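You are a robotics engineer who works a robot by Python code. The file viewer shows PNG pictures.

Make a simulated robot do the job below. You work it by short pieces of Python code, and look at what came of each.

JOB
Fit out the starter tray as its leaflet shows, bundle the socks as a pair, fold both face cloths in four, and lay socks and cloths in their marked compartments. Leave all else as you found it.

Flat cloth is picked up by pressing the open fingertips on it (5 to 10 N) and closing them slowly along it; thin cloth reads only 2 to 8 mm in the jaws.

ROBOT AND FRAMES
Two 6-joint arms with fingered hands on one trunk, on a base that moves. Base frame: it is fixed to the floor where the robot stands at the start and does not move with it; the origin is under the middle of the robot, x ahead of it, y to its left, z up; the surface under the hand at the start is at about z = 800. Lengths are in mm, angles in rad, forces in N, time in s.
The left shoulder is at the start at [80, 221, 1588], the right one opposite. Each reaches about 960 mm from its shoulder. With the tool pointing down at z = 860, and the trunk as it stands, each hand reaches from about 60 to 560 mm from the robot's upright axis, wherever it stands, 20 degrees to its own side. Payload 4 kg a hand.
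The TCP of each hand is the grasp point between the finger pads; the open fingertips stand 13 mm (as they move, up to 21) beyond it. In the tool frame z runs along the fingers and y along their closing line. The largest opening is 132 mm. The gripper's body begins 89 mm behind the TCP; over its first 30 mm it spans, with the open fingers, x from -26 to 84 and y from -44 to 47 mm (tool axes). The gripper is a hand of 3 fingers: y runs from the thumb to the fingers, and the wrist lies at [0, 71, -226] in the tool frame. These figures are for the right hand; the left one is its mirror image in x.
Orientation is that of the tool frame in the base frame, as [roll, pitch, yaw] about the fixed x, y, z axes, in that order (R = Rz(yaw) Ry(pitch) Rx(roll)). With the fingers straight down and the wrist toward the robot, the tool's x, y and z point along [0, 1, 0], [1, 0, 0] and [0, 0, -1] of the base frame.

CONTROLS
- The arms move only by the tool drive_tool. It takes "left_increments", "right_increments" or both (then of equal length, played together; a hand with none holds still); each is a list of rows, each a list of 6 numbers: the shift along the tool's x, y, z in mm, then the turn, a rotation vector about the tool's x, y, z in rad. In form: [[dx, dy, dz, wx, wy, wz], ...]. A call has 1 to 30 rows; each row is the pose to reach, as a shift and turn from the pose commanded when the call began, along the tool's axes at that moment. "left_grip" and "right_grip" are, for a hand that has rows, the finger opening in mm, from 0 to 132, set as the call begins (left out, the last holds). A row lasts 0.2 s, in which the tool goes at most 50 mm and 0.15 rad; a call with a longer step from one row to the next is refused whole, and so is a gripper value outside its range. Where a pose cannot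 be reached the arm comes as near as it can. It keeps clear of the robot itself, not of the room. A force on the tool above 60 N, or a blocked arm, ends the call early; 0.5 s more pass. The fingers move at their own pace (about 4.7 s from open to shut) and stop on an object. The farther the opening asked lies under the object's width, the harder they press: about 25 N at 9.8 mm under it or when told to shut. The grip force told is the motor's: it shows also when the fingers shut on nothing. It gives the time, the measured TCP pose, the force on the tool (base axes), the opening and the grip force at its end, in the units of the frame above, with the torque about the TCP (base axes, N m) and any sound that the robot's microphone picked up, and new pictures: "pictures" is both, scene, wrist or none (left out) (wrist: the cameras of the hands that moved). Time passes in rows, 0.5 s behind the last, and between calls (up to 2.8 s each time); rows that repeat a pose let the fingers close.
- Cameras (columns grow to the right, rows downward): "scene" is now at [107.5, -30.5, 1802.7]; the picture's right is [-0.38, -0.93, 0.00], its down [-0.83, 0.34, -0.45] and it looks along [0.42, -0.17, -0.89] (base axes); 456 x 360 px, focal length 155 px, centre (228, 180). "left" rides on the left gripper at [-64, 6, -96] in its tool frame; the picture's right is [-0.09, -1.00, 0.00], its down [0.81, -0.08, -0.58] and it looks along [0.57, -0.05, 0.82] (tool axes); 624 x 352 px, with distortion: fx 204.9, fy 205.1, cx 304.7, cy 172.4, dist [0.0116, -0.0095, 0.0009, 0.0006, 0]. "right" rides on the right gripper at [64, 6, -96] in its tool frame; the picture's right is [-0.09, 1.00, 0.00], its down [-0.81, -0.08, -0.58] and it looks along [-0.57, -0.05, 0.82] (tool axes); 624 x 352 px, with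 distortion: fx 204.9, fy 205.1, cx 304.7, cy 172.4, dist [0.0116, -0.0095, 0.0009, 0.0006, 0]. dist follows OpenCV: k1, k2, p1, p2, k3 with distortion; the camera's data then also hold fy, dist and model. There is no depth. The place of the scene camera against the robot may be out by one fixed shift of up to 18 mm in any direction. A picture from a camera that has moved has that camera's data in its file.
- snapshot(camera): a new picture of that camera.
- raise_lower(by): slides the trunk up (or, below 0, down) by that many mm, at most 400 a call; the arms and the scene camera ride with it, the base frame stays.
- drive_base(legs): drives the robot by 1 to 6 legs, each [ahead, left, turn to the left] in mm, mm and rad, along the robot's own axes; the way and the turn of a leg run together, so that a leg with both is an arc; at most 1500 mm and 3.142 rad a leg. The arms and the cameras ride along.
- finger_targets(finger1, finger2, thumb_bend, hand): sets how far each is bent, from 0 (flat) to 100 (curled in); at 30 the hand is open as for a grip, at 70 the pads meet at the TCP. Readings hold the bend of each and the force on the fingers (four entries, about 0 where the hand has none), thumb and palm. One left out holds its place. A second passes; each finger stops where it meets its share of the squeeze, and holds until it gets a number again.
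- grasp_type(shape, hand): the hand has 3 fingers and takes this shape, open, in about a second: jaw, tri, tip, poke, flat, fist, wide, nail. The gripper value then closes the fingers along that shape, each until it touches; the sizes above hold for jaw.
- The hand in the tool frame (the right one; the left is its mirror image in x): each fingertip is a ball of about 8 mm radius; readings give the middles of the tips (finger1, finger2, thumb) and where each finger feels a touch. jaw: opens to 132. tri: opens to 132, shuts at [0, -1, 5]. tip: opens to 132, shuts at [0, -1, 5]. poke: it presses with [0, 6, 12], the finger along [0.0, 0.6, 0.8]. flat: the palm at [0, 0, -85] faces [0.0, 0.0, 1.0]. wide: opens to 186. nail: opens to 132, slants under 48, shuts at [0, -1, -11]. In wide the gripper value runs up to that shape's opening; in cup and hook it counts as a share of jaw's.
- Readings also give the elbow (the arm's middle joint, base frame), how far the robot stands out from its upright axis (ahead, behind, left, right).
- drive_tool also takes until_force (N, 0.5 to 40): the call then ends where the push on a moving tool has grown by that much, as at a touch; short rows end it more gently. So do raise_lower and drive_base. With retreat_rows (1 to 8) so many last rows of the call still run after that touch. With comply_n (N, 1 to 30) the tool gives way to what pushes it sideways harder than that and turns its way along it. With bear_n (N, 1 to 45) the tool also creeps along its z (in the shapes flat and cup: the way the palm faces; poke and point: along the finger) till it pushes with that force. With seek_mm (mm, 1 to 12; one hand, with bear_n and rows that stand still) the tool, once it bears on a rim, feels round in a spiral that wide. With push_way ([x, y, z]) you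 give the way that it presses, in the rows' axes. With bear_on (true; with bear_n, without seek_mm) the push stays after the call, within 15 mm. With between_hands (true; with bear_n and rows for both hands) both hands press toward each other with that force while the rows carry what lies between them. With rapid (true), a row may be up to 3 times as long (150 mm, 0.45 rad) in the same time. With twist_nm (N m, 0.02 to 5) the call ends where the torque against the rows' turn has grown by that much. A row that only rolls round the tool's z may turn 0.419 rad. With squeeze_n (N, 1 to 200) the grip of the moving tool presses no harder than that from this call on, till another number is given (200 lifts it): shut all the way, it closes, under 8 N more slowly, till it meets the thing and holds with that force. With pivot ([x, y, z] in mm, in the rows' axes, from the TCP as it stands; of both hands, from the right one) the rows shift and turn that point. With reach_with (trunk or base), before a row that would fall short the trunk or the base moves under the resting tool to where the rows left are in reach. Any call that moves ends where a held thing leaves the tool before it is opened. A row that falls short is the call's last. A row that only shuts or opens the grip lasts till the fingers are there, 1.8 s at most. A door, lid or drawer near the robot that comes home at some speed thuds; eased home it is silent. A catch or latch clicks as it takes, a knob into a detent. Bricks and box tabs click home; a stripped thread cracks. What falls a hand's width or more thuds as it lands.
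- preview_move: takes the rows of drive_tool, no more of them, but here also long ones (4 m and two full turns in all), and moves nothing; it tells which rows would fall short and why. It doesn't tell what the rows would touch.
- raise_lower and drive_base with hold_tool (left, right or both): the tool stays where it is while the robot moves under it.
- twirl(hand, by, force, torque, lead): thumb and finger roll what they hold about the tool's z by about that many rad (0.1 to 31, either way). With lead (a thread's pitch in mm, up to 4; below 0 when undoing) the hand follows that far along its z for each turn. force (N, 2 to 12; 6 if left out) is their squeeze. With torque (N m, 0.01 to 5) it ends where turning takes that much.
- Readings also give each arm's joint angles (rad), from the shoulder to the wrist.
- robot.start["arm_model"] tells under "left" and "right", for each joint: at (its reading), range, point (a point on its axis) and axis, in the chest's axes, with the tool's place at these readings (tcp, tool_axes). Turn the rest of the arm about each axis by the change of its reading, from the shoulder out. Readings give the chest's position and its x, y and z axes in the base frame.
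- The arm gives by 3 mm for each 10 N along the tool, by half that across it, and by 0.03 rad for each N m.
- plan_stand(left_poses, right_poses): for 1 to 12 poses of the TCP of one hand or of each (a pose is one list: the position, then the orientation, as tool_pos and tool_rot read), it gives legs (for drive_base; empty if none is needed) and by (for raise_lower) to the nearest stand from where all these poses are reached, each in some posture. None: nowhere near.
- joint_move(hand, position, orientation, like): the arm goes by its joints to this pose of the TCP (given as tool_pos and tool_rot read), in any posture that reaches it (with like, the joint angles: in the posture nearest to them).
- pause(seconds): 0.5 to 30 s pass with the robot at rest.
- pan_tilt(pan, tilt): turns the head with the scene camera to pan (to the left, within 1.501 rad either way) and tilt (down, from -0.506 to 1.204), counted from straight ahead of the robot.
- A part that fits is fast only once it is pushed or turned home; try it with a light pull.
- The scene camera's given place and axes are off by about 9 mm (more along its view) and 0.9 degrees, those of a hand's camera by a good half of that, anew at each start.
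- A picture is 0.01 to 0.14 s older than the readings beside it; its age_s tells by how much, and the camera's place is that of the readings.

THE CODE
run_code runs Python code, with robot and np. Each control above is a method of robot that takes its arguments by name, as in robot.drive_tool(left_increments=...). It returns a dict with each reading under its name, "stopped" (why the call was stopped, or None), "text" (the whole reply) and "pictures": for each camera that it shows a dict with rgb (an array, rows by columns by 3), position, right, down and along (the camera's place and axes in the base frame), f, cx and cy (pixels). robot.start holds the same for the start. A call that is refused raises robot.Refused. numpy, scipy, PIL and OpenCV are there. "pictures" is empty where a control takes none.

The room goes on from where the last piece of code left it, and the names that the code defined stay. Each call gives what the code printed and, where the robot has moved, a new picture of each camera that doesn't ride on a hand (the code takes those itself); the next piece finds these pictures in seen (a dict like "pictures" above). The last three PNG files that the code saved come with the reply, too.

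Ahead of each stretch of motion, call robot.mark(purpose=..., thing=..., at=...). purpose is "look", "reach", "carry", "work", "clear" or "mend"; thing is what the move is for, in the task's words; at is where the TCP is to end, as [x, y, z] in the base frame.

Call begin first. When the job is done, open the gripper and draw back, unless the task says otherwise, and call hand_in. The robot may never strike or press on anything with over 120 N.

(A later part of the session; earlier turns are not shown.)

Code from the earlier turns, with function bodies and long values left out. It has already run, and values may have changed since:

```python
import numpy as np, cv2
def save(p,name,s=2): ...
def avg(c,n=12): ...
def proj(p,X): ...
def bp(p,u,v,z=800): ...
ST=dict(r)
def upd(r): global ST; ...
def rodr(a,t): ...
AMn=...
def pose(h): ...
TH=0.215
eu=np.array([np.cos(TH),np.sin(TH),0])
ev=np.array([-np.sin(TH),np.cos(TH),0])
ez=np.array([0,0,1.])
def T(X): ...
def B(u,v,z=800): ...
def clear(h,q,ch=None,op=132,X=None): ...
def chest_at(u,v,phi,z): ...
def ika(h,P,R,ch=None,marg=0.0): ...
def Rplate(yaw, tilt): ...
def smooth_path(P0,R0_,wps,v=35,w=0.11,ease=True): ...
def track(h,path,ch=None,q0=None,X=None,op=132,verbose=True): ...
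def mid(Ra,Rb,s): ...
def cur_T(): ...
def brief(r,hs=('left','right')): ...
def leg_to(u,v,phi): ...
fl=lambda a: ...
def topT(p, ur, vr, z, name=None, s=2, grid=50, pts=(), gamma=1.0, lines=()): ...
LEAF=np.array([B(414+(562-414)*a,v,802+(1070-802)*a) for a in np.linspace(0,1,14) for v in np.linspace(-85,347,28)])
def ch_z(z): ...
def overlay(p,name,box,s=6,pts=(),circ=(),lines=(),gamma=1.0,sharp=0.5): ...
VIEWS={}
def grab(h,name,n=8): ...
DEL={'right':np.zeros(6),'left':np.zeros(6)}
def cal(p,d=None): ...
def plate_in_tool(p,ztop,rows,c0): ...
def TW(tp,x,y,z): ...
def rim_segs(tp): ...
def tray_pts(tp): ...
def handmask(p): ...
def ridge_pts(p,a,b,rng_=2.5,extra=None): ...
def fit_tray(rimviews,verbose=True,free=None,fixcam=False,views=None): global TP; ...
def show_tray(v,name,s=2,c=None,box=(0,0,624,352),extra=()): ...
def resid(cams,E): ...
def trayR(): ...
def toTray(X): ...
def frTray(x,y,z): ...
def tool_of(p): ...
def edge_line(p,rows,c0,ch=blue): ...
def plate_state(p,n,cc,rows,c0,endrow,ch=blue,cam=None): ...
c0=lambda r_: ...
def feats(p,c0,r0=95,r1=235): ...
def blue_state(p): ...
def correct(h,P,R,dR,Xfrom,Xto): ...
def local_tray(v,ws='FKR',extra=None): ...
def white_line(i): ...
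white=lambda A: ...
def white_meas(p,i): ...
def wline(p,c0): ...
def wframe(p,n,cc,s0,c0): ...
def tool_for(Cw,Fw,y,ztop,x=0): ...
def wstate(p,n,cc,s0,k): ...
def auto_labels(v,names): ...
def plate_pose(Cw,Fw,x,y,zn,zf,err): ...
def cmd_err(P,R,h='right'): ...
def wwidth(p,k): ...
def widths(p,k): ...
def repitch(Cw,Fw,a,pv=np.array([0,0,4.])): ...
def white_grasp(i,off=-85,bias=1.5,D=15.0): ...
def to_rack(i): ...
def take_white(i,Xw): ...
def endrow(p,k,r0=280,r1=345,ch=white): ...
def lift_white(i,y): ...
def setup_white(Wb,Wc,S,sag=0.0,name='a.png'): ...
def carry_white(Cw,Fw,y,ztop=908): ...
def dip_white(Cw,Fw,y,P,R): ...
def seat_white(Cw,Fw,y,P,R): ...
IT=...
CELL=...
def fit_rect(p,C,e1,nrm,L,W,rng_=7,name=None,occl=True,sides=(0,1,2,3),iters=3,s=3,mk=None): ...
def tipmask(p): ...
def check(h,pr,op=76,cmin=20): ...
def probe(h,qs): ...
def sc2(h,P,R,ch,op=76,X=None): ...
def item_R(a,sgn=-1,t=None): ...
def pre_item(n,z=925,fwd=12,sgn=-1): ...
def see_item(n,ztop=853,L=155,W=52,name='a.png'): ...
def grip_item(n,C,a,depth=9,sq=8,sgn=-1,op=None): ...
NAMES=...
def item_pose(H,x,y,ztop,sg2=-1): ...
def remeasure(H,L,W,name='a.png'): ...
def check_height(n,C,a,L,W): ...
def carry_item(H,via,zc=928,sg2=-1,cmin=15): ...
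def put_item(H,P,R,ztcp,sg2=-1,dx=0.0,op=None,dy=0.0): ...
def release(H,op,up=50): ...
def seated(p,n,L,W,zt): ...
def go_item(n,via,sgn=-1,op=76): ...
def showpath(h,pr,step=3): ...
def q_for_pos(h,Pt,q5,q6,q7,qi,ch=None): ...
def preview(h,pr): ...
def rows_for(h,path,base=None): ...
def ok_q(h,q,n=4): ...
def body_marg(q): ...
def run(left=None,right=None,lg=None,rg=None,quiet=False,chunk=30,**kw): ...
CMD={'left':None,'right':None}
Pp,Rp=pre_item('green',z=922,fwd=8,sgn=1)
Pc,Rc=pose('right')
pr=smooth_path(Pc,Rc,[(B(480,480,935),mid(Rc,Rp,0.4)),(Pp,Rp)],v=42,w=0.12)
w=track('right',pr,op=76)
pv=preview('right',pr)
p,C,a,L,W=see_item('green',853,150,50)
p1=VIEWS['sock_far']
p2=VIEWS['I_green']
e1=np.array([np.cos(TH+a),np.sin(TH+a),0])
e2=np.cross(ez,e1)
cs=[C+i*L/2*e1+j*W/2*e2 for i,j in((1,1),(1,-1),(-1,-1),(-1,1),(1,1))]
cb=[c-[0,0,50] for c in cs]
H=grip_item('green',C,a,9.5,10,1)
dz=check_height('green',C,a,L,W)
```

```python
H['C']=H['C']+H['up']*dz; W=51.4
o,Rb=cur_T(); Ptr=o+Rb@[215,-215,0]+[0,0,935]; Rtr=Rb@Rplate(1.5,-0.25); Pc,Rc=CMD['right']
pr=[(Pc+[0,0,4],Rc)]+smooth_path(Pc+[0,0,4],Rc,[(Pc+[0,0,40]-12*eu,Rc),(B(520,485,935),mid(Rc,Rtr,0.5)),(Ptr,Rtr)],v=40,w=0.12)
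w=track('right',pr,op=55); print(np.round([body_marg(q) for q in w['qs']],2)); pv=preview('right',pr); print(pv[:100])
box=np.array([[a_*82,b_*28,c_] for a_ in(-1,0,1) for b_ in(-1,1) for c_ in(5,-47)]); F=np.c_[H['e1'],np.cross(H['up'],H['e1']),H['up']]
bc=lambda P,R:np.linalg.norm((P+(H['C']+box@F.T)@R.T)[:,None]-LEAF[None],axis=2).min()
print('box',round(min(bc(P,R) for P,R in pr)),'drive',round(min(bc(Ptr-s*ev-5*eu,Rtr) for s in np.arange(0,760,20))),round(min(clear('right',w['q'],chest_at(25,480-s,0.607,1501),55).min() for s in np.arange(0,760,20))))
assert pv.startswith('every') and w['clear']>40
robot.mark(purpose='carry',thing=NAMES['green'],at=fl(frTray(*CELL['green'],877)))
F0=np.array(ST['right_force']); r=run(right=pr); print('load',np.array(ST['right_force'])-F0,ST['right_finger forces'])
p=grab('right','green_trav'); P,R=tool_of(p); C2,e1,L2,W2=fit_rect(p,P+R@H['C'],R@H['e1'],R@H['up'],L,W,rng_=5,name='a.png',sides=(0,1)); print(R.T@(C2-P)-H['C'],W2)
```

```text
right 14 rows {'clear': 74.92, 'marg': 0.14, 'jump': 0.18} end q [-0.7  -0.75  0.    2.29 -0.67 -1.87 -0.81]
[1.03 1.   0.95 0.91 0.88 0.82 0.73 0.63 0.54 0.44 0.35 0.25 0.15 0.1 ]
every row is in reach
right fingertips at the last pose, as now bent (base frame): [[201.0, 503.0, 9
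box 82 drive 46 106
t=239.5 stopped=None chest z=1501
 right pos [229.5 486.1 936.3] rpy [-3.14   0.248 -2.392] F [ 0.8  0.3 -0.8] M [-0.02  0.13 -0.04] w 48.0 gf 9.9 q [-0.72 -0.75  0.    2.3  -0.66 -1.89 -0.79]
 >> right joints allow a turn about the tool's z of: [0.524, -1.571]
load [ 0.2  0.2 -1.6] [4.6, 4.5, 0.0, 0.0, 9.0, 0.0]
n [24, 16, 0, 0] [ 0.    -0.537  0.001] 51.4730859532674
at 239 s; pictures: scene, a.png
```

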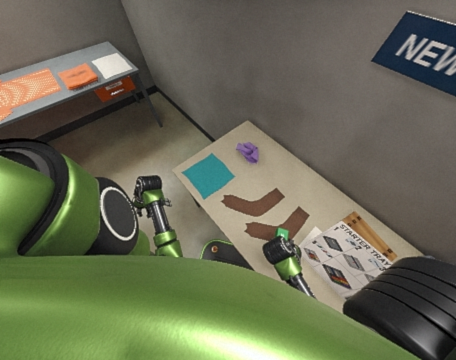

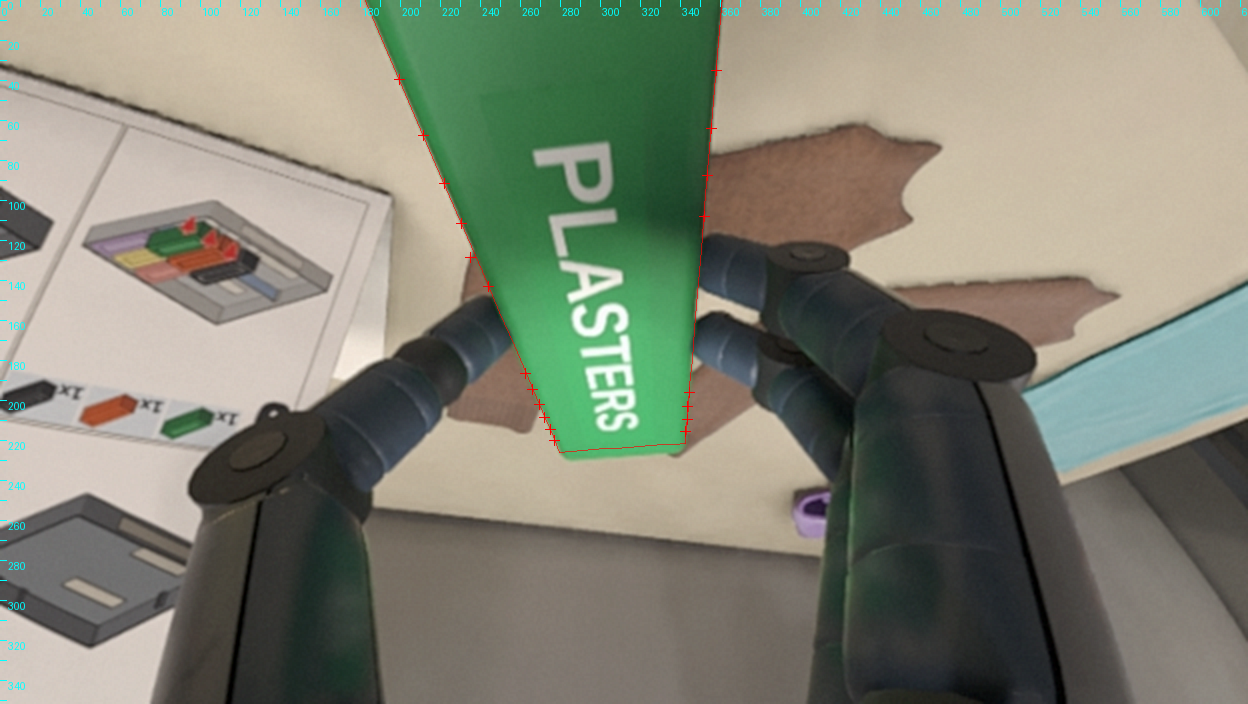

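```python
H['C']=R.T@(C2-P); H['e1']=R.T@e1
for v0 in (-160,-200,-240):
    print(v0,[round(sc2('right',*item_pose(H,*CELL['green'],zz,1),chest_at(15,v0,0.607,1501))[0],1) for zz in (878,925)])
leg=leg_to(15,-200,0.607); print(leg)
r=upd(robot.drive_base(legs=[leg])); CMD={'left':None,'right':None}; brief(r); print(ST['robot x, y, heading'],T(cur_T()[0]))
```

```text
-160 [np.float64(4.1), np.float64(4.5)]
-200 [np.float64(4.0), np.float64(4.0)]
-240 [np.float64(3.8), np.float64(3.8)]
[-399.28496880970243, -549.2635510236508, 0.0]
t=243.4 stopped=None chest z=1501
 left pos [-116.   270.8  947.7] rpy [3.138 0.    1.525] F [-0.5 -0.5 -0.2] M [ 0.09 -0.09 -0.01] w 131.8 gf 0.1 q [ 0.65 -0.36  0.    2.15 -0.71 -1.76 -1.68]
 right pos [ 352.8 -170.4  936.3] rpy [-3.14   0.248 -2.371] F [ 0.6 -0.1 -0.7] M [ 0.03  0.12 -0.04] w 48.0 gf 10.2 q [-0.72 -0.75  0.    2.3  -0.66 -1.88 -0.79]
[42.4, -184.8, 0.838] [   1.997 -189.591    0.   ]
at 243 s; pictures: scene
```

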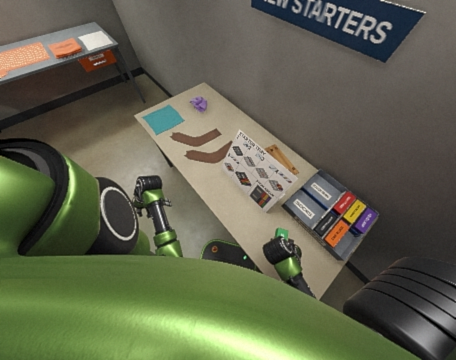

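```python
Pc,Rc=pose('right'); Pt,Rt=item_pose(H,*CELL['green'],920,1); print(T(Pt))
pr=smooth_path(Pc,Rc,[(B(470,-345,932),mid(Rc,Rt,0.6)),(Pt,Rt)],v=38,w=0.11)
w=track('right',pr,op=55); print(np.round([body_marg(q) for q in w['qs']],2)); pv=preview('right',pr); print(pv[:100])
print('box',round(min(bc(P,R) for P,R in pr)), 'box bottom',min((P+(H['C']+box@F.T)@R.T)[:,2].min() for P,R in pr))
assert pv.startswith('every') and w['clear']>40
r=run(right=pr)
p=grab('right','M_green'); P,R=tool_of(p); C2,e1,L2,W2=fit_rect(p,P+R@H['C'],R@H['e1'],R@H['up'],L,W,rng_=5,sides=(0,1)); print(R.T@(C2-P)-H['C'],W2,toTray(C2))
H['C']=R.T@(C2-P); H['e1']=R.T@e1
show_tray('M_green','a.png')
```

```text
[ 612.289 -469.714  920.868]
right 12 rows {'clear': 174.09, 'marg': 0.22, 'jump': 0.29} end q [ 0.83 -0.03  0.    1.75 -0.65 -1.36 -1.67]
[ 0.11  0.12  0.14 -0.03 -0.15 -0.08 -0.    0.08  0.16  0.24  0.32  0.37]
right hand would fall short: row 5, 6, 7, 8, 9, 10, 11, 12 (row 5: the arm would meet the robot's bo
box 123 box bottom 872.9999999999999
Traceback (most recent call last):
  File "code131", line 5, in <module>
    assert pv.startswith('every') and w['clear']>40
           ^^^^^^^^^^^^^^^^^^^^^^^^^^^^^^^^^^^^^^^^
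AssertionError
at 243 s; pictures: scene
```

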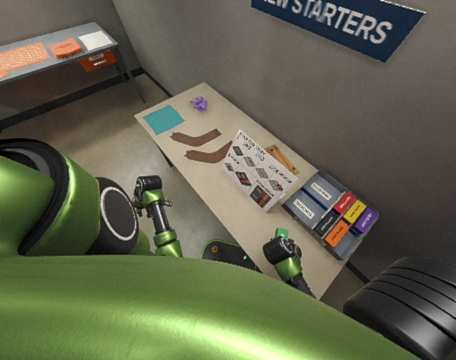

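```python
for via in ([(470,-275,0.4),(570,-370,0.85)],[(480,-255,0.35),(580,-350,0.8)]):
    pr=smooth_path(Pc,Rc,[(B(u,v,934),mid(Rc,Rt,s)) for u,v,s in via]+[(Pt,Rt)],v=38,w=0.11)
    w=track('right',pr,op=55); bm=np.round([body_marg(q) for q in w['qs']],2); print(bm); pv=preview('right',pr); print(pv[:100])
    print('box',round(min(bc(P,R) for P,R in pr)), 'box bottom',min((P+(H['C']+box@F.T)@R.T)[:,2].min() for P,R in pr))
    if pv.startswith('every') and bm.min()>0.05: break
assert pv.startswith('every') and w['clear']>40
r=run(right=pr)
p=grab('right','M_green'); P,R=tool_of(p); C2,e1,L2,W2=fit_rect(p,P+R@H['C'],R@H['e1'],R@H['up'],L,W,rng_=5,sides=(0,1)); print(R.T@(C2-P)-H['C'],W2,toTray(C2))
H['C']=R.T@(C2-P); H['e1']=R.T@e1
show_tray('M_green','a.png')
```

```text
right 12 rows {'clear': 135.08, 'marg': 0.23, 'jump': 0.27} end q [ 0.83 -0.03  0.    1.75 -0.65 -1.36 -1.67]
[0.13 0.18 0.24 0.29 0.19 0.05 0.12 0.18 0.24 0.29 0.34 0.37]
every row is in reach
right fingertips at the last pose, as now bent (base frame): [[682.0, -300.0, 
box 110 box bottom 872.9999999999999
right 13 rows {'clear': 113.69, 'marg': 0.21, 'jump': 0.23} end q [ 0.83 -0.03  0.    1.75 -0.65 -1.36 -1.67]
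[0.15 0.22 0.28 0.34 0.39 0.26 0.13 0.19 0.24 0.28 0.31 0.34 0.37]
every row is in reach
right fingertips at the last pose, as now bent (base frame): [[682.0, -300.0, 
box 95 box bottom 872.9999999999999
t=246.9 stopped=None chest z=1501
 right pos [ 699.6 -329.5  920.4] rpy [-3.138  0.255 -2.921] F [ 0.2  0.1 -1.1] M [ 0.01  0.04 -0.02] w 48.0 gf 10.3 q [ 0.83 -0.04  0.    1.77 -0.65 -1.36 -1.68]
 >> right joints allow a turn about the tool's z of: [1.047, -1.047]
n [24, 16, 0, 0] [-0.     0.068 -0.   ] 51.285428674337986 [ -89.556 -164.636  919.803]
at 247 s; pictures: scene, a.png
```

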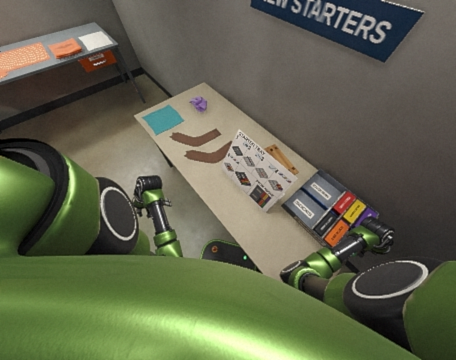

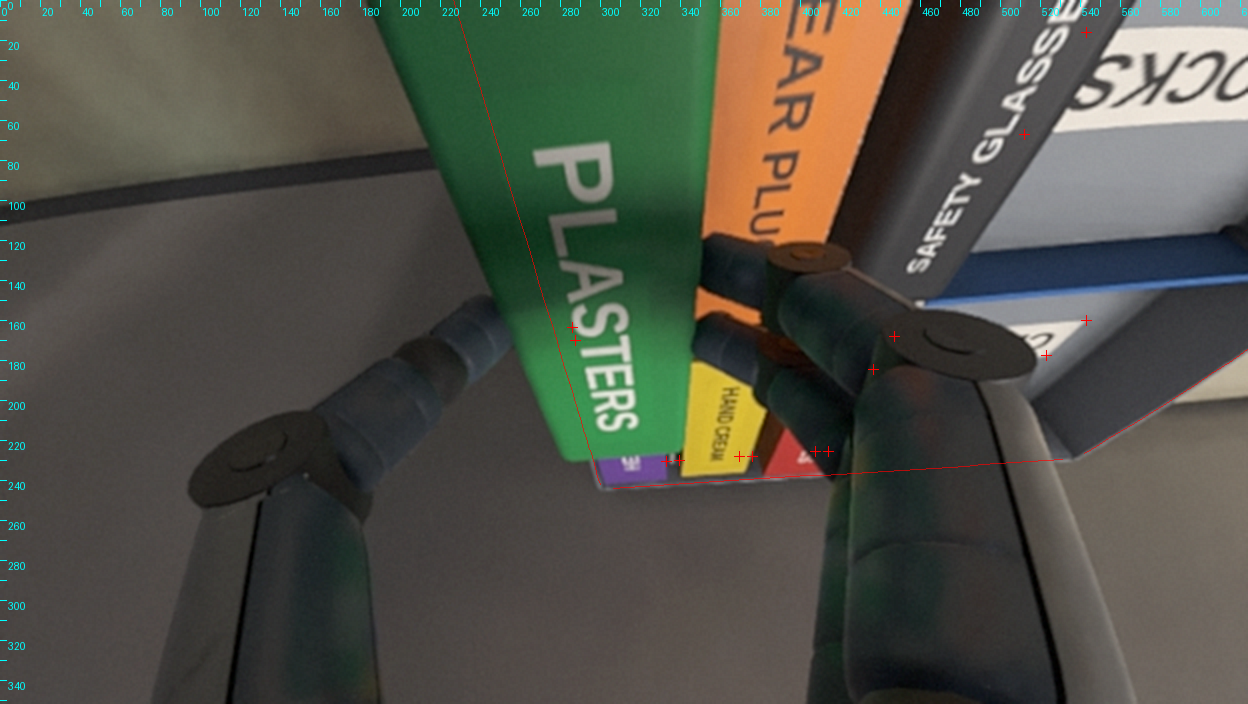

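```python
r=put_item(H,P,R,875.5,sg2=1,dy=0.3)
if r['stopped'] is None:
    release(H,59)
    p=grab('right','N_green'); seated(p,'green',L,W,851); save(p,'b.png')
print(pose('right')[0],ST['right_finger forces'])
```

```text
t=249.3 stopped=None chest z=1501
 right pos [ 696.5 -327.   874.9] rpy [ 3.14   0.246 -2.922] F [ 0.9  0.6 -0.3] M [-0.06  0.17 -0.05] w 48.0 gf 10.2 q [ 0.83 -0.04  0.    1.64 -0.66 -1.26 -1.6 ]
 >> right joints allow a turn about the tool's z of: [1.396, -1.047]
[4.6, 4.5, 0.0, 0.0, 9.2, 0.1]
t=250.3 stopped=None chest z=1501
 right pos [ 696.2 -326.9  875.3] rpy [ 3.14   0.246 -2.922] F [1.2 0.2 0.4] M [ 0.    0.21 -0.03] w 57.7 gf 0.0 q [ 0.83 -0.04  0.    1.64 -0.66 -1.26 -1.6 ]
 >> right joints allow a turn about the tool's z of: [1.396, -1.047]
n [30, 30, 9, 0] green in tray [ -83. -162.  851.] L,W 150.1 50.5 top z by width 849.3
[ 696.2 -326.9  875.3] [0.0, 0.0, 0.0, 0.1, 0.0, 0.1]
at 250 s; pictures: scene, b.png
```

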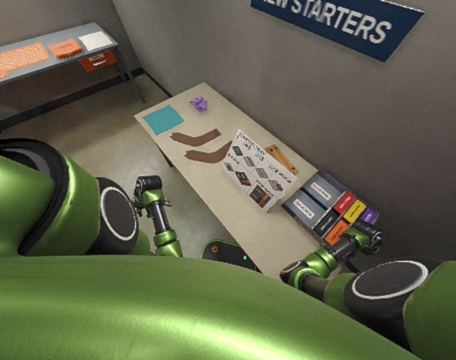

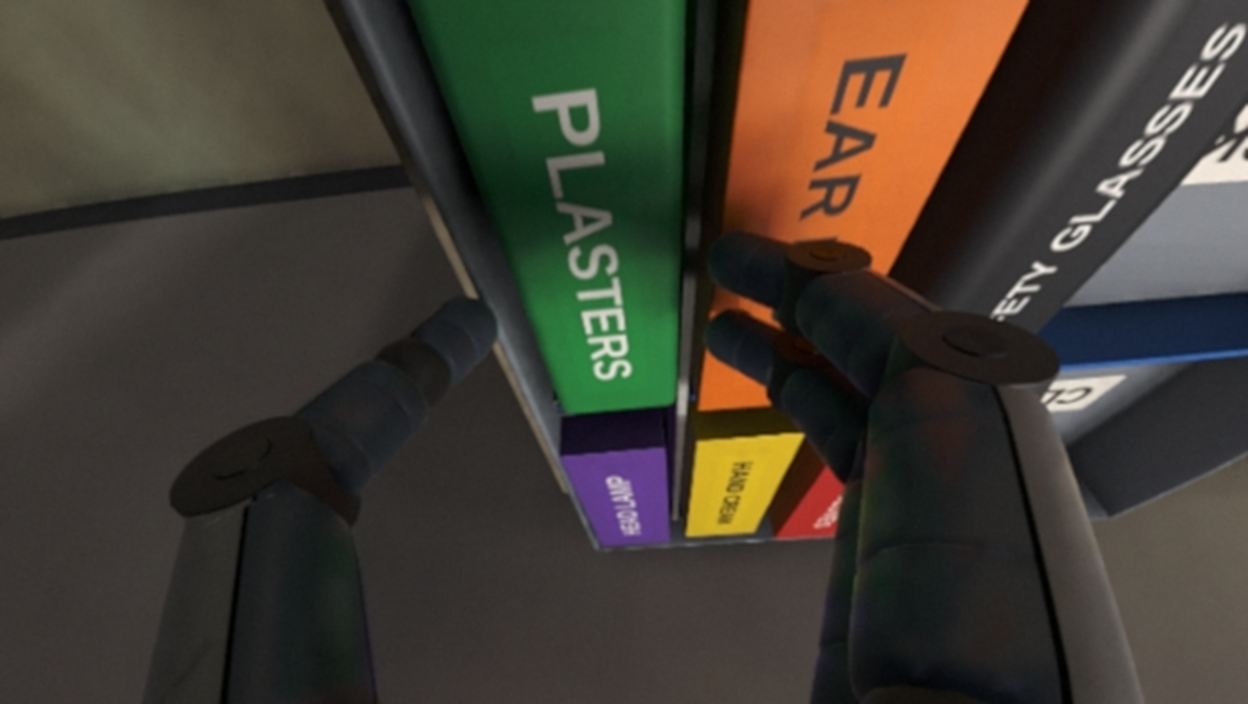

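```python
p1=cal(VIEWS['sock_far']); topT(p1,(170,920),(300,1000),805,'a.png',s=1.6)
topT(VIEWS['S_left1'],(170,920),(300,1000),805,'b.png',s=1.6)
print(DEL)
```

```text
{'right': array([ 2.713,  3.139,  5.159,  0.   , -0.005,  0.012]), 'left': array([0., 0., 0., 0., 0., 0.])}
at 250 s; pictures: a.png, b.png
```

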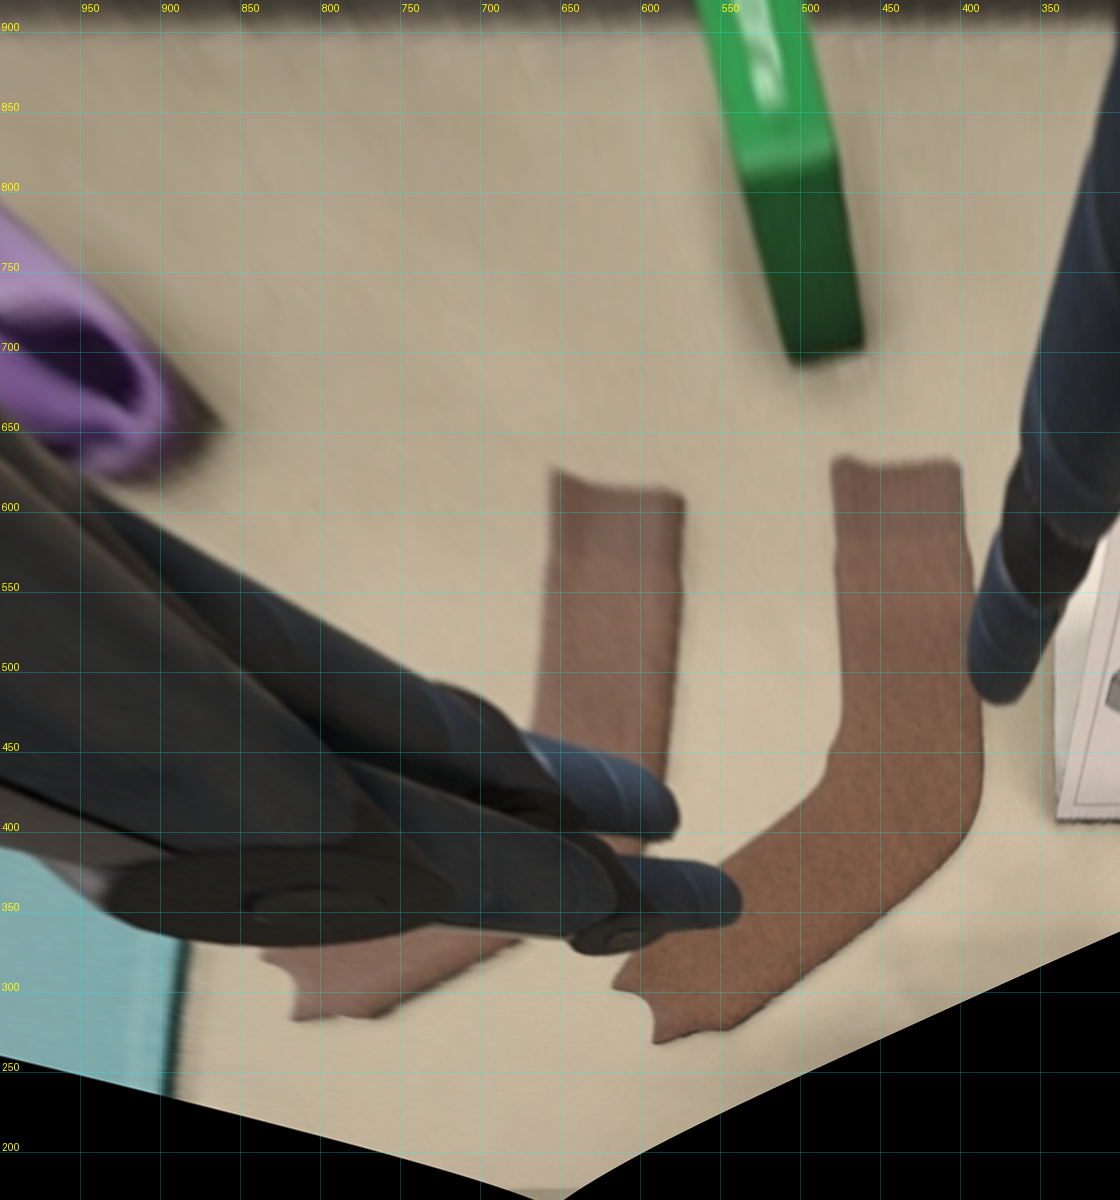

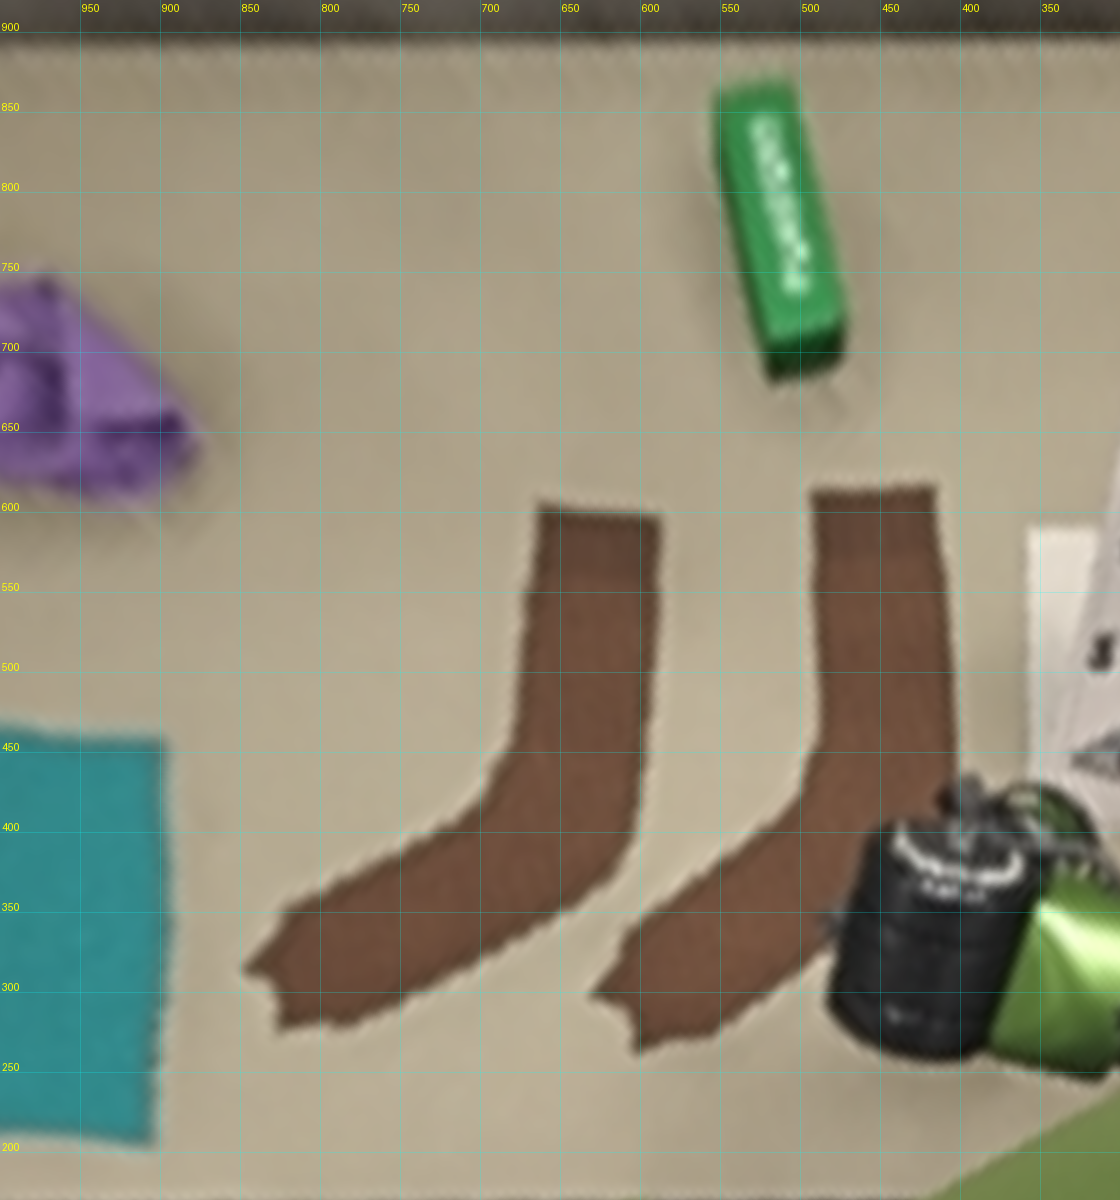

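```python
print(AMn['left']['rg'].T)
MIR=np.array([-1,1,1,1,-1,1,-1.])
def bm(h,q): return body_marg(q*MIR if h=='left' else q)
def sc2(h,P,R,ch,op=76,X=None,q7s=None):
    best=-9;bq=None
    for q in ika(h,P,R,ch,-0.3):
        if q[5]>0: continue
        rg=AMn[h]['rg']; mg=np.minimum(q-rg[:,0],rg[:,1]-q)
        s=min(mg[5]/0.12,(q[3]-0.21)/0.35,mg[3]/0.1,mg[0]/0.15,mg[6]/0.12,mg[4]/0.15,bm(h,q)/0.08)
        if s>best: best=s;bq=q
    return best,bq
def RT(a,t=0.0): return Rplate(TH+a,t)   # closing axis (thumb->fingers) at angle a in the table frame
def evalst(u0,v0,phi,z,poses):
    ch=chest_at(u0,v0,phi,z); s=9;c=999; det=[]
    for h,(u,v,zz),R_ in poses:
        a_,q=sc2(h,B(u,v,zz),R_,ch)
        if q is None: return -9,-9,det
        cl=clear(h,q,ch,50).min(); s=min(s,a_); c=min(c,cl); det.append((round(a_,1),round(cl)))
    return s,c,det
res=[]
for tR in (0,-0.1):
  poses=[('right',(605,440,816),RT(np.pi/2,tR)),('right',(605,440,900),RT(np.pi/2,tR)),('right',(560,600,950),RT(np.pi/2,tR)),('right',(592,615,816),RT(np.pi/2-0.1,tR)),
       ('left',(310,578,816),RT(2.2,tR)),('left',(310,578,900),RT(2.2,tR)),('left',(300,760,950),RT(2.1,tR)),('left',(322,795,816),RT(2.05,tR))]
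  for u0 in (-100,-60,-20,20):
    for v0 in range(440,800,60):
      for phi in (-0.2,0,0.2,0.4,0.6,0.8):
        for z in (1450,1501,1560):
          s,c,det=evalst(u0,v0,phi,z,poses)
          if s>0.3 and c>30: res.append((round(s,1),round(c),u0,v0,phi,z,tR))
res.sort(key=lambda a:-min(a[0],a[1]/30)); print(len(res)); print(*res[:25],sep='\n')
```

```text
[[-1.867 -1.152  0.     0.035 -2.862 -2.007 -3.002]
 [ 1.867  2.164  0.     2.566  2.862  2.007  3.002]]
102
(np.float64(1.8), 62, 20, 680, 0.8, 1560, -0.1)
(np.float64(1.7), 67, 20, 680, 0.8, 1560, 0)
(np.float64(1.6), 67, -20, 740, 0.8, 1501, 0)
(np.float64(1.6), 62, -100, 740, 0.8, 1450, -0.1)
(np.float64(1.6), 62, -20, 620, 0.8, 1560, -0.1)
(np.float64(1.6), 62, -20, 680, 0.8, 1560, -0.1)
(np.float64(1.5), 67, -20, 680, 0.6, 1560, 0)
(np.float64(1.5), 62, -100, 680, 0.6, 1501, -0.1)
(np.float64(1.5), 62, -60, 620, 0.8, 1560, -0.1)
(np.float64(1.5), 62, -60, 680, 0.8, 1501, -0.1)
(np.float64(1.4), 67, -20, 680, 0.8, 1560, 0)
(np.float64(1.4), 62, -100, 680, 0.8, 1501, -0.1)
(np.float64(1.4), 62, -60, 680, 0.6, 1560, -0.1)
(np.float64(1.4), 62, -60, 740, 0.8, 1450, -0.1)
(np.float64(1.4), 62, -20, 680, 0.6, 1560, -0.1)
(np.float64(1.4), 62, -20, 680, 0.8, 1501, -0.1)
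(np.float64(1.3), 67, -60, 620, 0.8, 1560, 0)
(np.float64(1.3), 67, -60, 740, 0.6, 1501, 0)
(np.float64(1.3), 67, 20, 680, 0.6, 1560, 0)
(np.float64(1.3), 67, 20, 740, 0.8, 1560, 0)
(np.float64(1.3), 62, -100, 740, 0.6, 1450, -0.1)
(np.float64(1.3), 62, -60, 740, 0.8, 1501, -0.1)
(np.float64(1.3), 62, -20, 620, 0.6, 1560, -0.1)
(np.float64(1.3), 62, 20, 620, 0.8, 1560, -0.1)
(np.float64(1.2), 67, -60, 740, 0.8, 1501, 0)
at 250 s; pictures: none, as the robot has not moved
```

```python
o,Rb=cur_T(); Ptr=o+Rb@[220,-220,0]+[0,0,935]; Rtr=Rb@Rplate(1.5,-0.25); Pc,Rc=CMD['right']
pr=smooth_path(Pc,Rc,[(Pc+[0,0,35]+10*ev,Rc),(B(578,-355,925),mid(Rc,Rtr,0.2)),(B(480,-258,932),mid(Rc,Rtr,0.65)),(Ptr,Rtr)],v=42,w=0.12)
w=track('right',pr,op=60); print(np.round([body_marg(q) for q in w['qs']],2)); pv=preview('right',pr); print(pv[:100])
assert pv.startswith('every') and w['clear']>40
robot.mark(purpose='clear',thing=NAMES['green'],at=fl(Ptr))
r=run(right=pr,rg=50)
p=avg('scene',12); VIEWS['S_traydone']=p; topT(p,(480,930),(-540,-60),850,'a.png',s=2,grid=0)
S1=VIEWS['S_left1']
for nm,px,z in (('leg foot',(198.5,206),0),('other table corner',(139,70),800),('other leg foot',(161,127),0)): print(nm,T(bp(S1,*px,z)).round())
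```

```text
right 12 rows {'clear': 115.15, 'marg': 0.13, 'jump': 0.27} end q [-0.7  -0.73  0.    2.29 -0.67 -1.88 -0.81]
[0.35 0.33 0.28 0.23 0.17 0.12 0.31 0.35 0.29 0.22 0.15 0.12]
every row is in reach
right fingertips at the last pose, as now bent (base frame): [[321.0, -150.0, 
t=253.8 stopped=None chest z=1501
 right pos [ 353.5 -169.1  934.5] rpy [ 3.14   0.253 -2.376] F [1.  0.5 0.1] M [-0.05  0.16 -0.03] w 49.5 gf 0.0 q [-0.72 -0.74  0.    2.29 -0.66 -1.88 -0.78]
 >> right joints allow a turn about the tool's z of: [0.524, -1.571]
leg foot [ 201. 1189.    0.]
other table corner [ 553. 2490.  800.]
other leg foot [ 503. 2558.    0.]
at 254 s; pictures: scene, a.png
```

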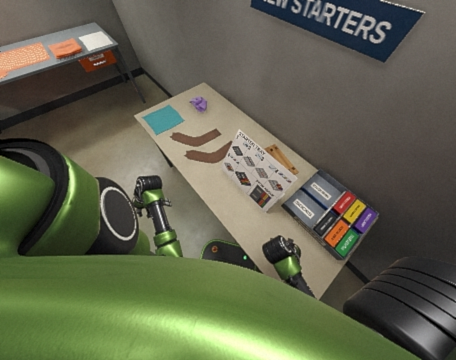

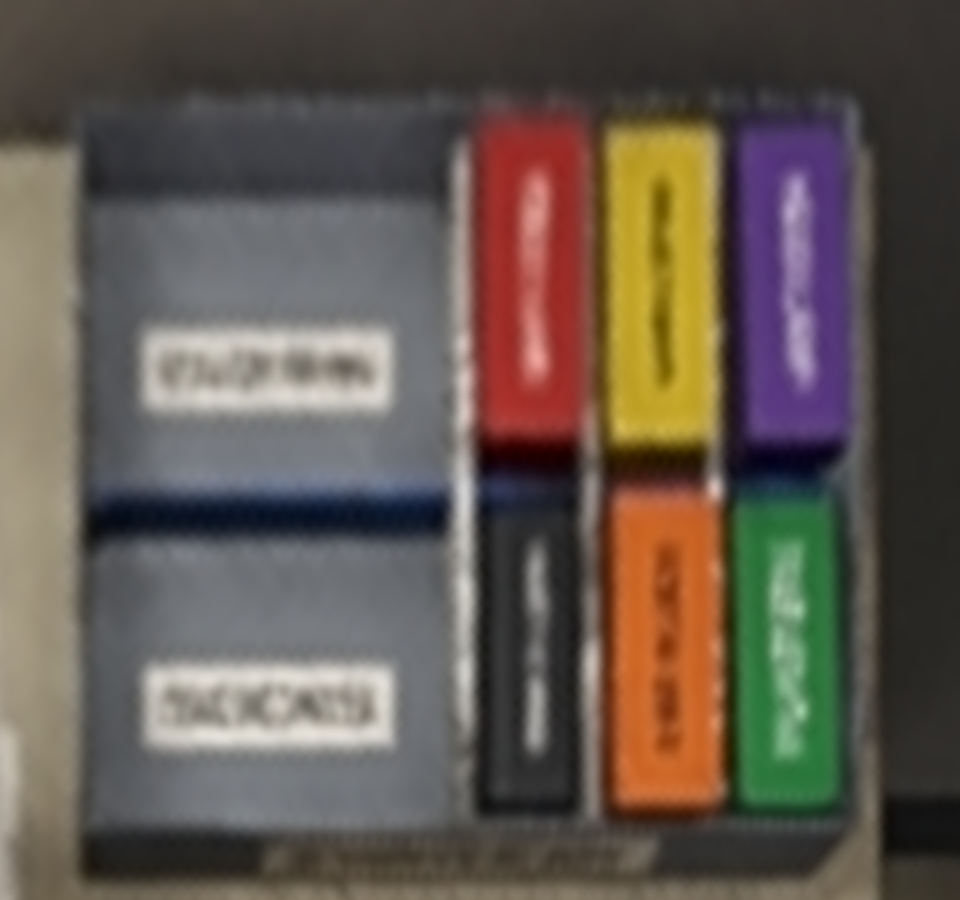

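```python
def detail(u0,v0,phi,z,poses):
    ch=chest_at(u0,v0,phi,z); print('stance',u0,v0,phi,z)
    for h,(u,v,zz),R_ in poses:
        a_,q=sc2(h,B(u,v,zz),R_,ch)
        print('  ',h,(u,v,zz),round(a_,1),None if q is None else (round(clear(h,q,ch,50).min()),q.round(2)))
tR=-0.1
poses=[('right',(605,440,816),RT(np.pi/2,tR)),('right',(605,440,900),RT(np.pi/2,-0.2)),('right',(560,600,950),RT(np.pi/2,-0.2)),('right',(592,615,816),RT(np.pi/2-0.1,tR)),
       ('left',(310,578,816),RT(2.2,0.1)),('left',(310,578,900),RT(2.2,0.2)),('left',(300,760,950),RT(2.1,0.2)),('left',(322,795,816),RT(2.05,0.1))]
detail(0,480,0.5,1501,poses); detail(-20,540,0.4,1501,poses); detail(0,560,0.6,1540,poses)
```

```text
stance 0 480 0.5 1501
   right (605, 440, 816) 2.7 (82, array([ 0.07,  0.22,  0.  ,  1.16, -0.66, -1.62, -1.06]))
   right (605, 440, 900) 2.0 (58, array([ 0.05,  0.12,  0.  ,  1.52, -0.72, -1.77, -1.15]))
   right (560, 600, 950) -0.5 (194, array([-0.29,  0.28,  0.  ,  1.46, -0.68, -2.06, -0.94]))
   right (592, 615, 816) 1.0 (195, array([-0.24,  0.6 ,  0.  ,  0.56, -0.51, -1.65, -0.61]))
   left (310, 578, 816) 3.4 (205, array([-0.7 , -0.12,  0.  ,  1.55,  0.61, -1.02,  2.22]))
   left (310, 578, 900) 3.6 (222, array([-0.65, -0.1 ,  0.  ,  1.77,  0.63, -1.3 ,  2.37]))
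   left (300, 760, 950) 1.7 (399, array([-0.13, -0.04,  0.  ,  1.86,  0.74, -1.8 ,  1.99]))
   left (322, 795, 816) 3.4 (409, array([-0.08,  0.02,  0.  ,  1.41,  0.7 , -1.5 ,  1.59]))
stance -20 540 0.4 1501
   right (605, 440, 816) 2.5 (82, array([ 0.09,  0.28,  0.  ,  1.07, -0.69, -1.53, -1.13]))
   right (605, 440, 900) 2.7 (58, array([ 0.07,  0.17,  0.  ,  1.46, -0.72, -1.68, -1.24]))
   right (560, 600, 950) 0.1 (194, array([-0.28,  0.27,  0.  ,  1.46, -0.71, -1.99, -1.04]))
   right (592, 615, 816) 1.0 (216, array([-0.23,  0.6 ,  0.  ,  0.54, -0.56, -1.6 , -0.69]))
   left (310, 578, 816) 3.7 (205, array([-0.78, -0.08,  0.  ,  1.51,  0.54, -0.92,  2.4 ]))
   left (310, 578, 900) 4.0 (222, array([-0.73, -0.07,  0.  ,  1.74,  0.56, -1.2 ,  2.52]))
   left (300, 760, 950) 2.6 (399, array([-0.2 , -0.1 ,  0.  ,  1.91,  0.72, -1.69,  2.11]))
   left (322, 795, 816) 3.6 (409, array([-0.14, -0.05,  0.  ,  1.48,  0.71, -1.4 ,  1.71]))
stance 0 560 0.6 1540
   right (605, 440, 816) 2.7 (82, array([ 0.38,  0.12,  0.  ,  1.16, -0.71, -1.42, -1.16]))
   right (605, 440, 900) 3.8 (58, array([ 0.37, -0.  ,  0.  ,  1.55, -0.72, -1.55, -1.25]))
   right (560, 600, 950) 0.6 (194, array([-0.05,  0.07,  0.  ,  1.62, -0.7 , -1.93, -1.02]))
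   right (592, 615, 816) 1.8 (219, array([ 0.  ,  0.34,  0.  ,  0.85, -0.57, -1.62, -0.74]))
   left (310, 578, 816) 3.0 (205, array([-0.99,  0.04,  0.  ,  1.26,  0.59, -0.81,  2.32]))
   left (310, 578, 900) 3.8 (222, array([-0.94,  0.01,  0.  ,  1.53,  0.59, -1.1 ,  2.46]))
   left (300, 760, 950) 3.6 (400, array([-0.45, -0.04,  0.  ,  1.74,  0.71, -1.57,  2.07]))
   left (322, 795, 816) 3.0 (409, array([-0.39,  0.05,  0.  ,  1.25,  0.73, -1.27,  1.66]))
at 254 s; pictures: none, as the robot has not moved
```

```python
def RL(a,t=0.0,th=0.0): return RT(a,t)@rodr(np.array([1.,0,0]),th)
poses=[('right',(605,440,816),RT(np.pi/2,-0.1)),('right',(605,440,900),RT(np.pi/2,-0.25)),('right',(560,600,950),RT(np.pi/2,-0.4)),('right',(592,615,820),RT(np.pi/2-0.1,-0.2)),
       ('left',(310,578,816),RT(2.2,0)),('left',(310,578,900),RT(2.2,-0.1)),('left',(300,760,950),RT(2.1,-0.1)),('left',(322,795,816),RT(2.05,0)),
       ('left',(598,615,816),RL(2.95,0,0)),('left',(598,615,870),RL(2.95,0,0)),('left',(430,700,960),RL(2.5,0,0.4)),('left',(325,790,835),RL(2.05,0,0.75)),('left',(420,645,820),RL(2.05,0,0))]
res=[]
for u0 in (-60,-20,20):
    for v0 in range(440,720,40):
      for phi in (0,0.1,0.2,0.3,0.4,0.5,0.6):
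        for z in (1450,1501):
          s,c,det=evalst(u0,v0,phi,z,poses)
          if s>0.3 and c>30: res.append((round(float(s),1),round(c),u0,v0,phi,z,[float(d[0]) for d in det]))
res.sort(key=lambda a:-min(a[0],a[1]/25)); print(len(res)); print(*res[:14],sep='\n')
```

```text
8
(0.6, 56, -20, 600, 0.1, 1450, [2.4, 2.8, 0.9, 1.6, 1.4, 0.6, 1.7, 4.8, 1.2, 0.9, 2.6, 2.6, 4.0])
(0.6, 56, -20, 600, 0.3, 1450, [3.0, 2.7, 0.6, 2.0, 2.1, 1.3, 1.0, 3.6, 1.2, 0.9, 3.0, 3.6, 3.6])
(0.5, 56, -60, 600, 0.2, 1450, [2.1, 3.1, 1.2, 1.3, 2.5, 1.6, 1.6, 4.4, 0.5, 0.8, 3.5, 3.7, 3.5])
(0.5, 56, -60, 640, 0.1, 1450, [1.9, 3.2, 1.7, 1.2, 1.2, 0.5, 1.0, 4.6, 0.9, 1.6, 3.0, 3.9, 3.6])
(0.5, 56, 20, 560, 0.2, 1501, [2.5, 2.9, 0.8, 1.4, 1.6, 1.1, 3.0, 4.4, 0.9, 0.5, 2.6, 1.7, 3.8])
(0.5, 56, 20, 560, 0.3, 1501, [2.8, 2.9, 0.7, 1.9, 2.5, 1.6, 0.5, 4.3, 0.9, 0.5, 1.3, 2.2, 3.6])
(0.4, 56, -20, 640, 0.3, 1450, [3.1, 3.2, 1.0, 2.2, 1.2, 0.5, 1.3, 2.1, 0.4, 1.7, 2.9, 3.9, 3.5])
(0.4, 56, 20, 560, 0.1, 1501, [2.1, 3.0, 1.0, 0.5, 0.7, 0.4, 2.8, 4.5, 0.9, 0.5, 4.8, 1.1, 3.1])
at 254 s; pictures: none, as the robot has not moved
```

```python
gR=[[('right',(605,440,816),RT(a0,-0.1)),('right',(605,440,900),RT(a0,-0.25)),('right',(560,600,950),RT(a0,-0.45)),('right',(592,615,820),RT(a0-0.1,-0.2))] for a0 in (1.57,1.8)]
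gL=[[('left',(310,578,816),RT(a0,0)),('left',(310,578,900),RT(a0,-0.05)),('left',(300,760,950),RT(a0-0.1,-0.15)),('left',(322,795,816),RT(a0-0.15,0))] for a0 in (1.7,1.95,2.2)]
g2=[[('left',(598,615,816),RL(a0,0,0)),('left',(598,615,870),RL(a0,0,0)),('left',(430,700,960),RL(a0-0.5,0,0.4)),('left',(325,790,835),RL(a0-1.0,0,0.7)),('left',(420,645,820),RL(2.05,0,0))] for a0 in (2.5,2.7,2.9)]
res=[]
for u0 in (-40,0,20):
    for v0 in range(480,680,40):
      for phi in (0.1,0.2,0.3,0.4,0.5):
        for z in (1450,1501):
          o=[]
          for g in (gR,gL,g2):
            e=[evalst(u0,v0,phi,z,ps) for ps in g]; k=int(np.argmax([x[0] if x[1]>40 else -9 for x in e])); o.append((k,round(float(e[k][0]),1)))
          res.append((min(x[1] for x in o),u0,v0,phi,z,o))
res.sort(key=lambda a:-a[0]); print(*res[:14],sep='\n'); print(*[r_ for r_ in res if r_[4]==1501][:6],sep='\n')
```

```text
(1.1, 0, 640, 0.3, 1450, [(1, 2.5), (0, 1.1), (2, 1.1)])
(1.1, 20, 640, 0.4, 1450, [(1, 2.4), (0, 1.2), (2, 1.1)])
(1.0, -40, 640, 0.1, 1450, [(1, 2.0), (0, 1.4), (2, 1.0)])
(0.8, -40, 560, 0.3, 1450, [(1, 2.1), (1, 3.0), (1, 0.8)])
(0.8, 0, 560, 0.3, 1501, [(1, 1.9), (0, 2.6), (1, 0.8)])
(0.8, 20, 600, 0.1, 1501, [(1, 1.8), (0, 1.5), (2, 0.8)])
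(0.7, -40, 640, 0.2, 1450, [(1, 2.4), (0, 1.7), (2, 0.7)])
(0.7, 0, 600, 0.1, 1501, [(1, 1.5), (0, 2.0), (2, 0.7)])
(0.7, 20, 560, 0.4, 1501, [(1, 2.2), (0, 1.1), (1, 0.7)])
(0.7, 20, 600, 0.2, 1501, [(1, 2.2), (0, 0.8), (2, 0.7)])
(0.6, 0, 560, 0.4, 1450, [(1, 1.6), (0, 1.6), (1, 0.6)])
(0.6, 0, 560, 0.5, 1450, [(1, 1.6), (1, 2.1), (1, 0.6)])
(0.6, 0, 600, 0.2, 1501, [(1, 1.9), (0, 1.5), (2, 0.6)])
(0.6, 20, 560, 0.5, 1450, [(1, 1.4), (0, 1.6), (1, 0.6)])
(0.8, 0, 560, 0.3, 1501, [(1, 1.9), (0, 2.6), (1, 0.8)])
(0.8, 20, 600, 0.1, 1501, [(1, 1.8), (0, 1.5), (2, 0.8)])
(0.7, 0, 600, 0.1, 1501, [(1, 1.5), (0, 2.0), (2, 0.7)])
(0.7, 20, 560, 0.4, 1501, [(1, 2.2), (0, 1.1), (1, 0.7)])
(0.7, 20, 600, 0.2, 1501, [(1, 2.2), (0, 0.8), (2, 0.7)])
(0.6, 0, 600, 0.2, 1501, [(1, 1.9), (0, 1.5), (2, 0.6)])
at 254 s; pictures: none, as the robot has not moved
```

```python
def arc_stances(leg,n=30):
    x,y,a=ST['robot x, y, heading']; out=[]
    for s in np.linspace(0,1,n):
        th=leg[2]*s
        V=np.eye(2) if abs(th)<1e-6 else np.array([[np.sin(th),-(1-np.cos(th))],[1-np.cos(th),np.sin(th)]])/th
        d=np.array([[np.cos(a),-np.sin(a)],[np.sin(a),np.cos(a)]])@V@(np.array(leg[:2])*s); t=T(np.array([x+d[0],y+d[1],0]))
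        out.append((t[0],t[1],a+th-TH))
    return out
def drive_clear(leg):
    z=ST['chest position'][2]; st=arc_stances(leg)
    return {h:round(min(clear(h,np.array(ST[h+'_joint angles']),chest_at(u,v,ph,z),ST[h+'_grip_width']).min() for u,v,ph in st)) for h in('left','right')},'max u',round(max(s[0] for s in st))
leg=leg_to(8,570,0.35); print(leg,drive_clear(leg))
robot.mark(purpose='reach',thing='socks',at=fl(B(605,440,816)))
r=upd(robot.drive_base(legs=[leg])); CMD={'left':None,'right':None}; brief(r); print(ST['robot x, y, heading'],T(cur_T()[0]))
p=avg('scene',12); VIEWS['S_sock0']=p; topT(p,(150,950),(250,1280),805,'b.png',s=1.2); save(grab('right','R_sock0'),'a.png')
```

```text
[361.6043744673699, 671.093100666667, -0.273] ({'left': 398, 'right': 150}, 'max u', 8)
t=258.2 stopped=None chest z=1501
 left pos [-140.5 1045.6  948.9] rpy [ 3.14  -0.002  1.248] F [-1.3 -0.4 -0.1] M [ 0.07 -0.21 -0.02] w 131.8 gf 0.0 q [ 0.65 -0.36  0.    2.15 -0.71 -1.76 -1.69]
 right pos [190.4 495.1 933.8] rpy [ 3.138  0.253 -2.654] F [0.6 0.1 0.1] M [ 0.    0.1  -0.05] w 49.5 gf 0.0 q [-0.72 -0.74  0.    2.29 -0.66 -1.88 -0.79]
[-111.5, 567.7, 0.558] [ 12.184 578.418   0.   ]
at 258 s; pictures: scene, b.png, a.png
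```

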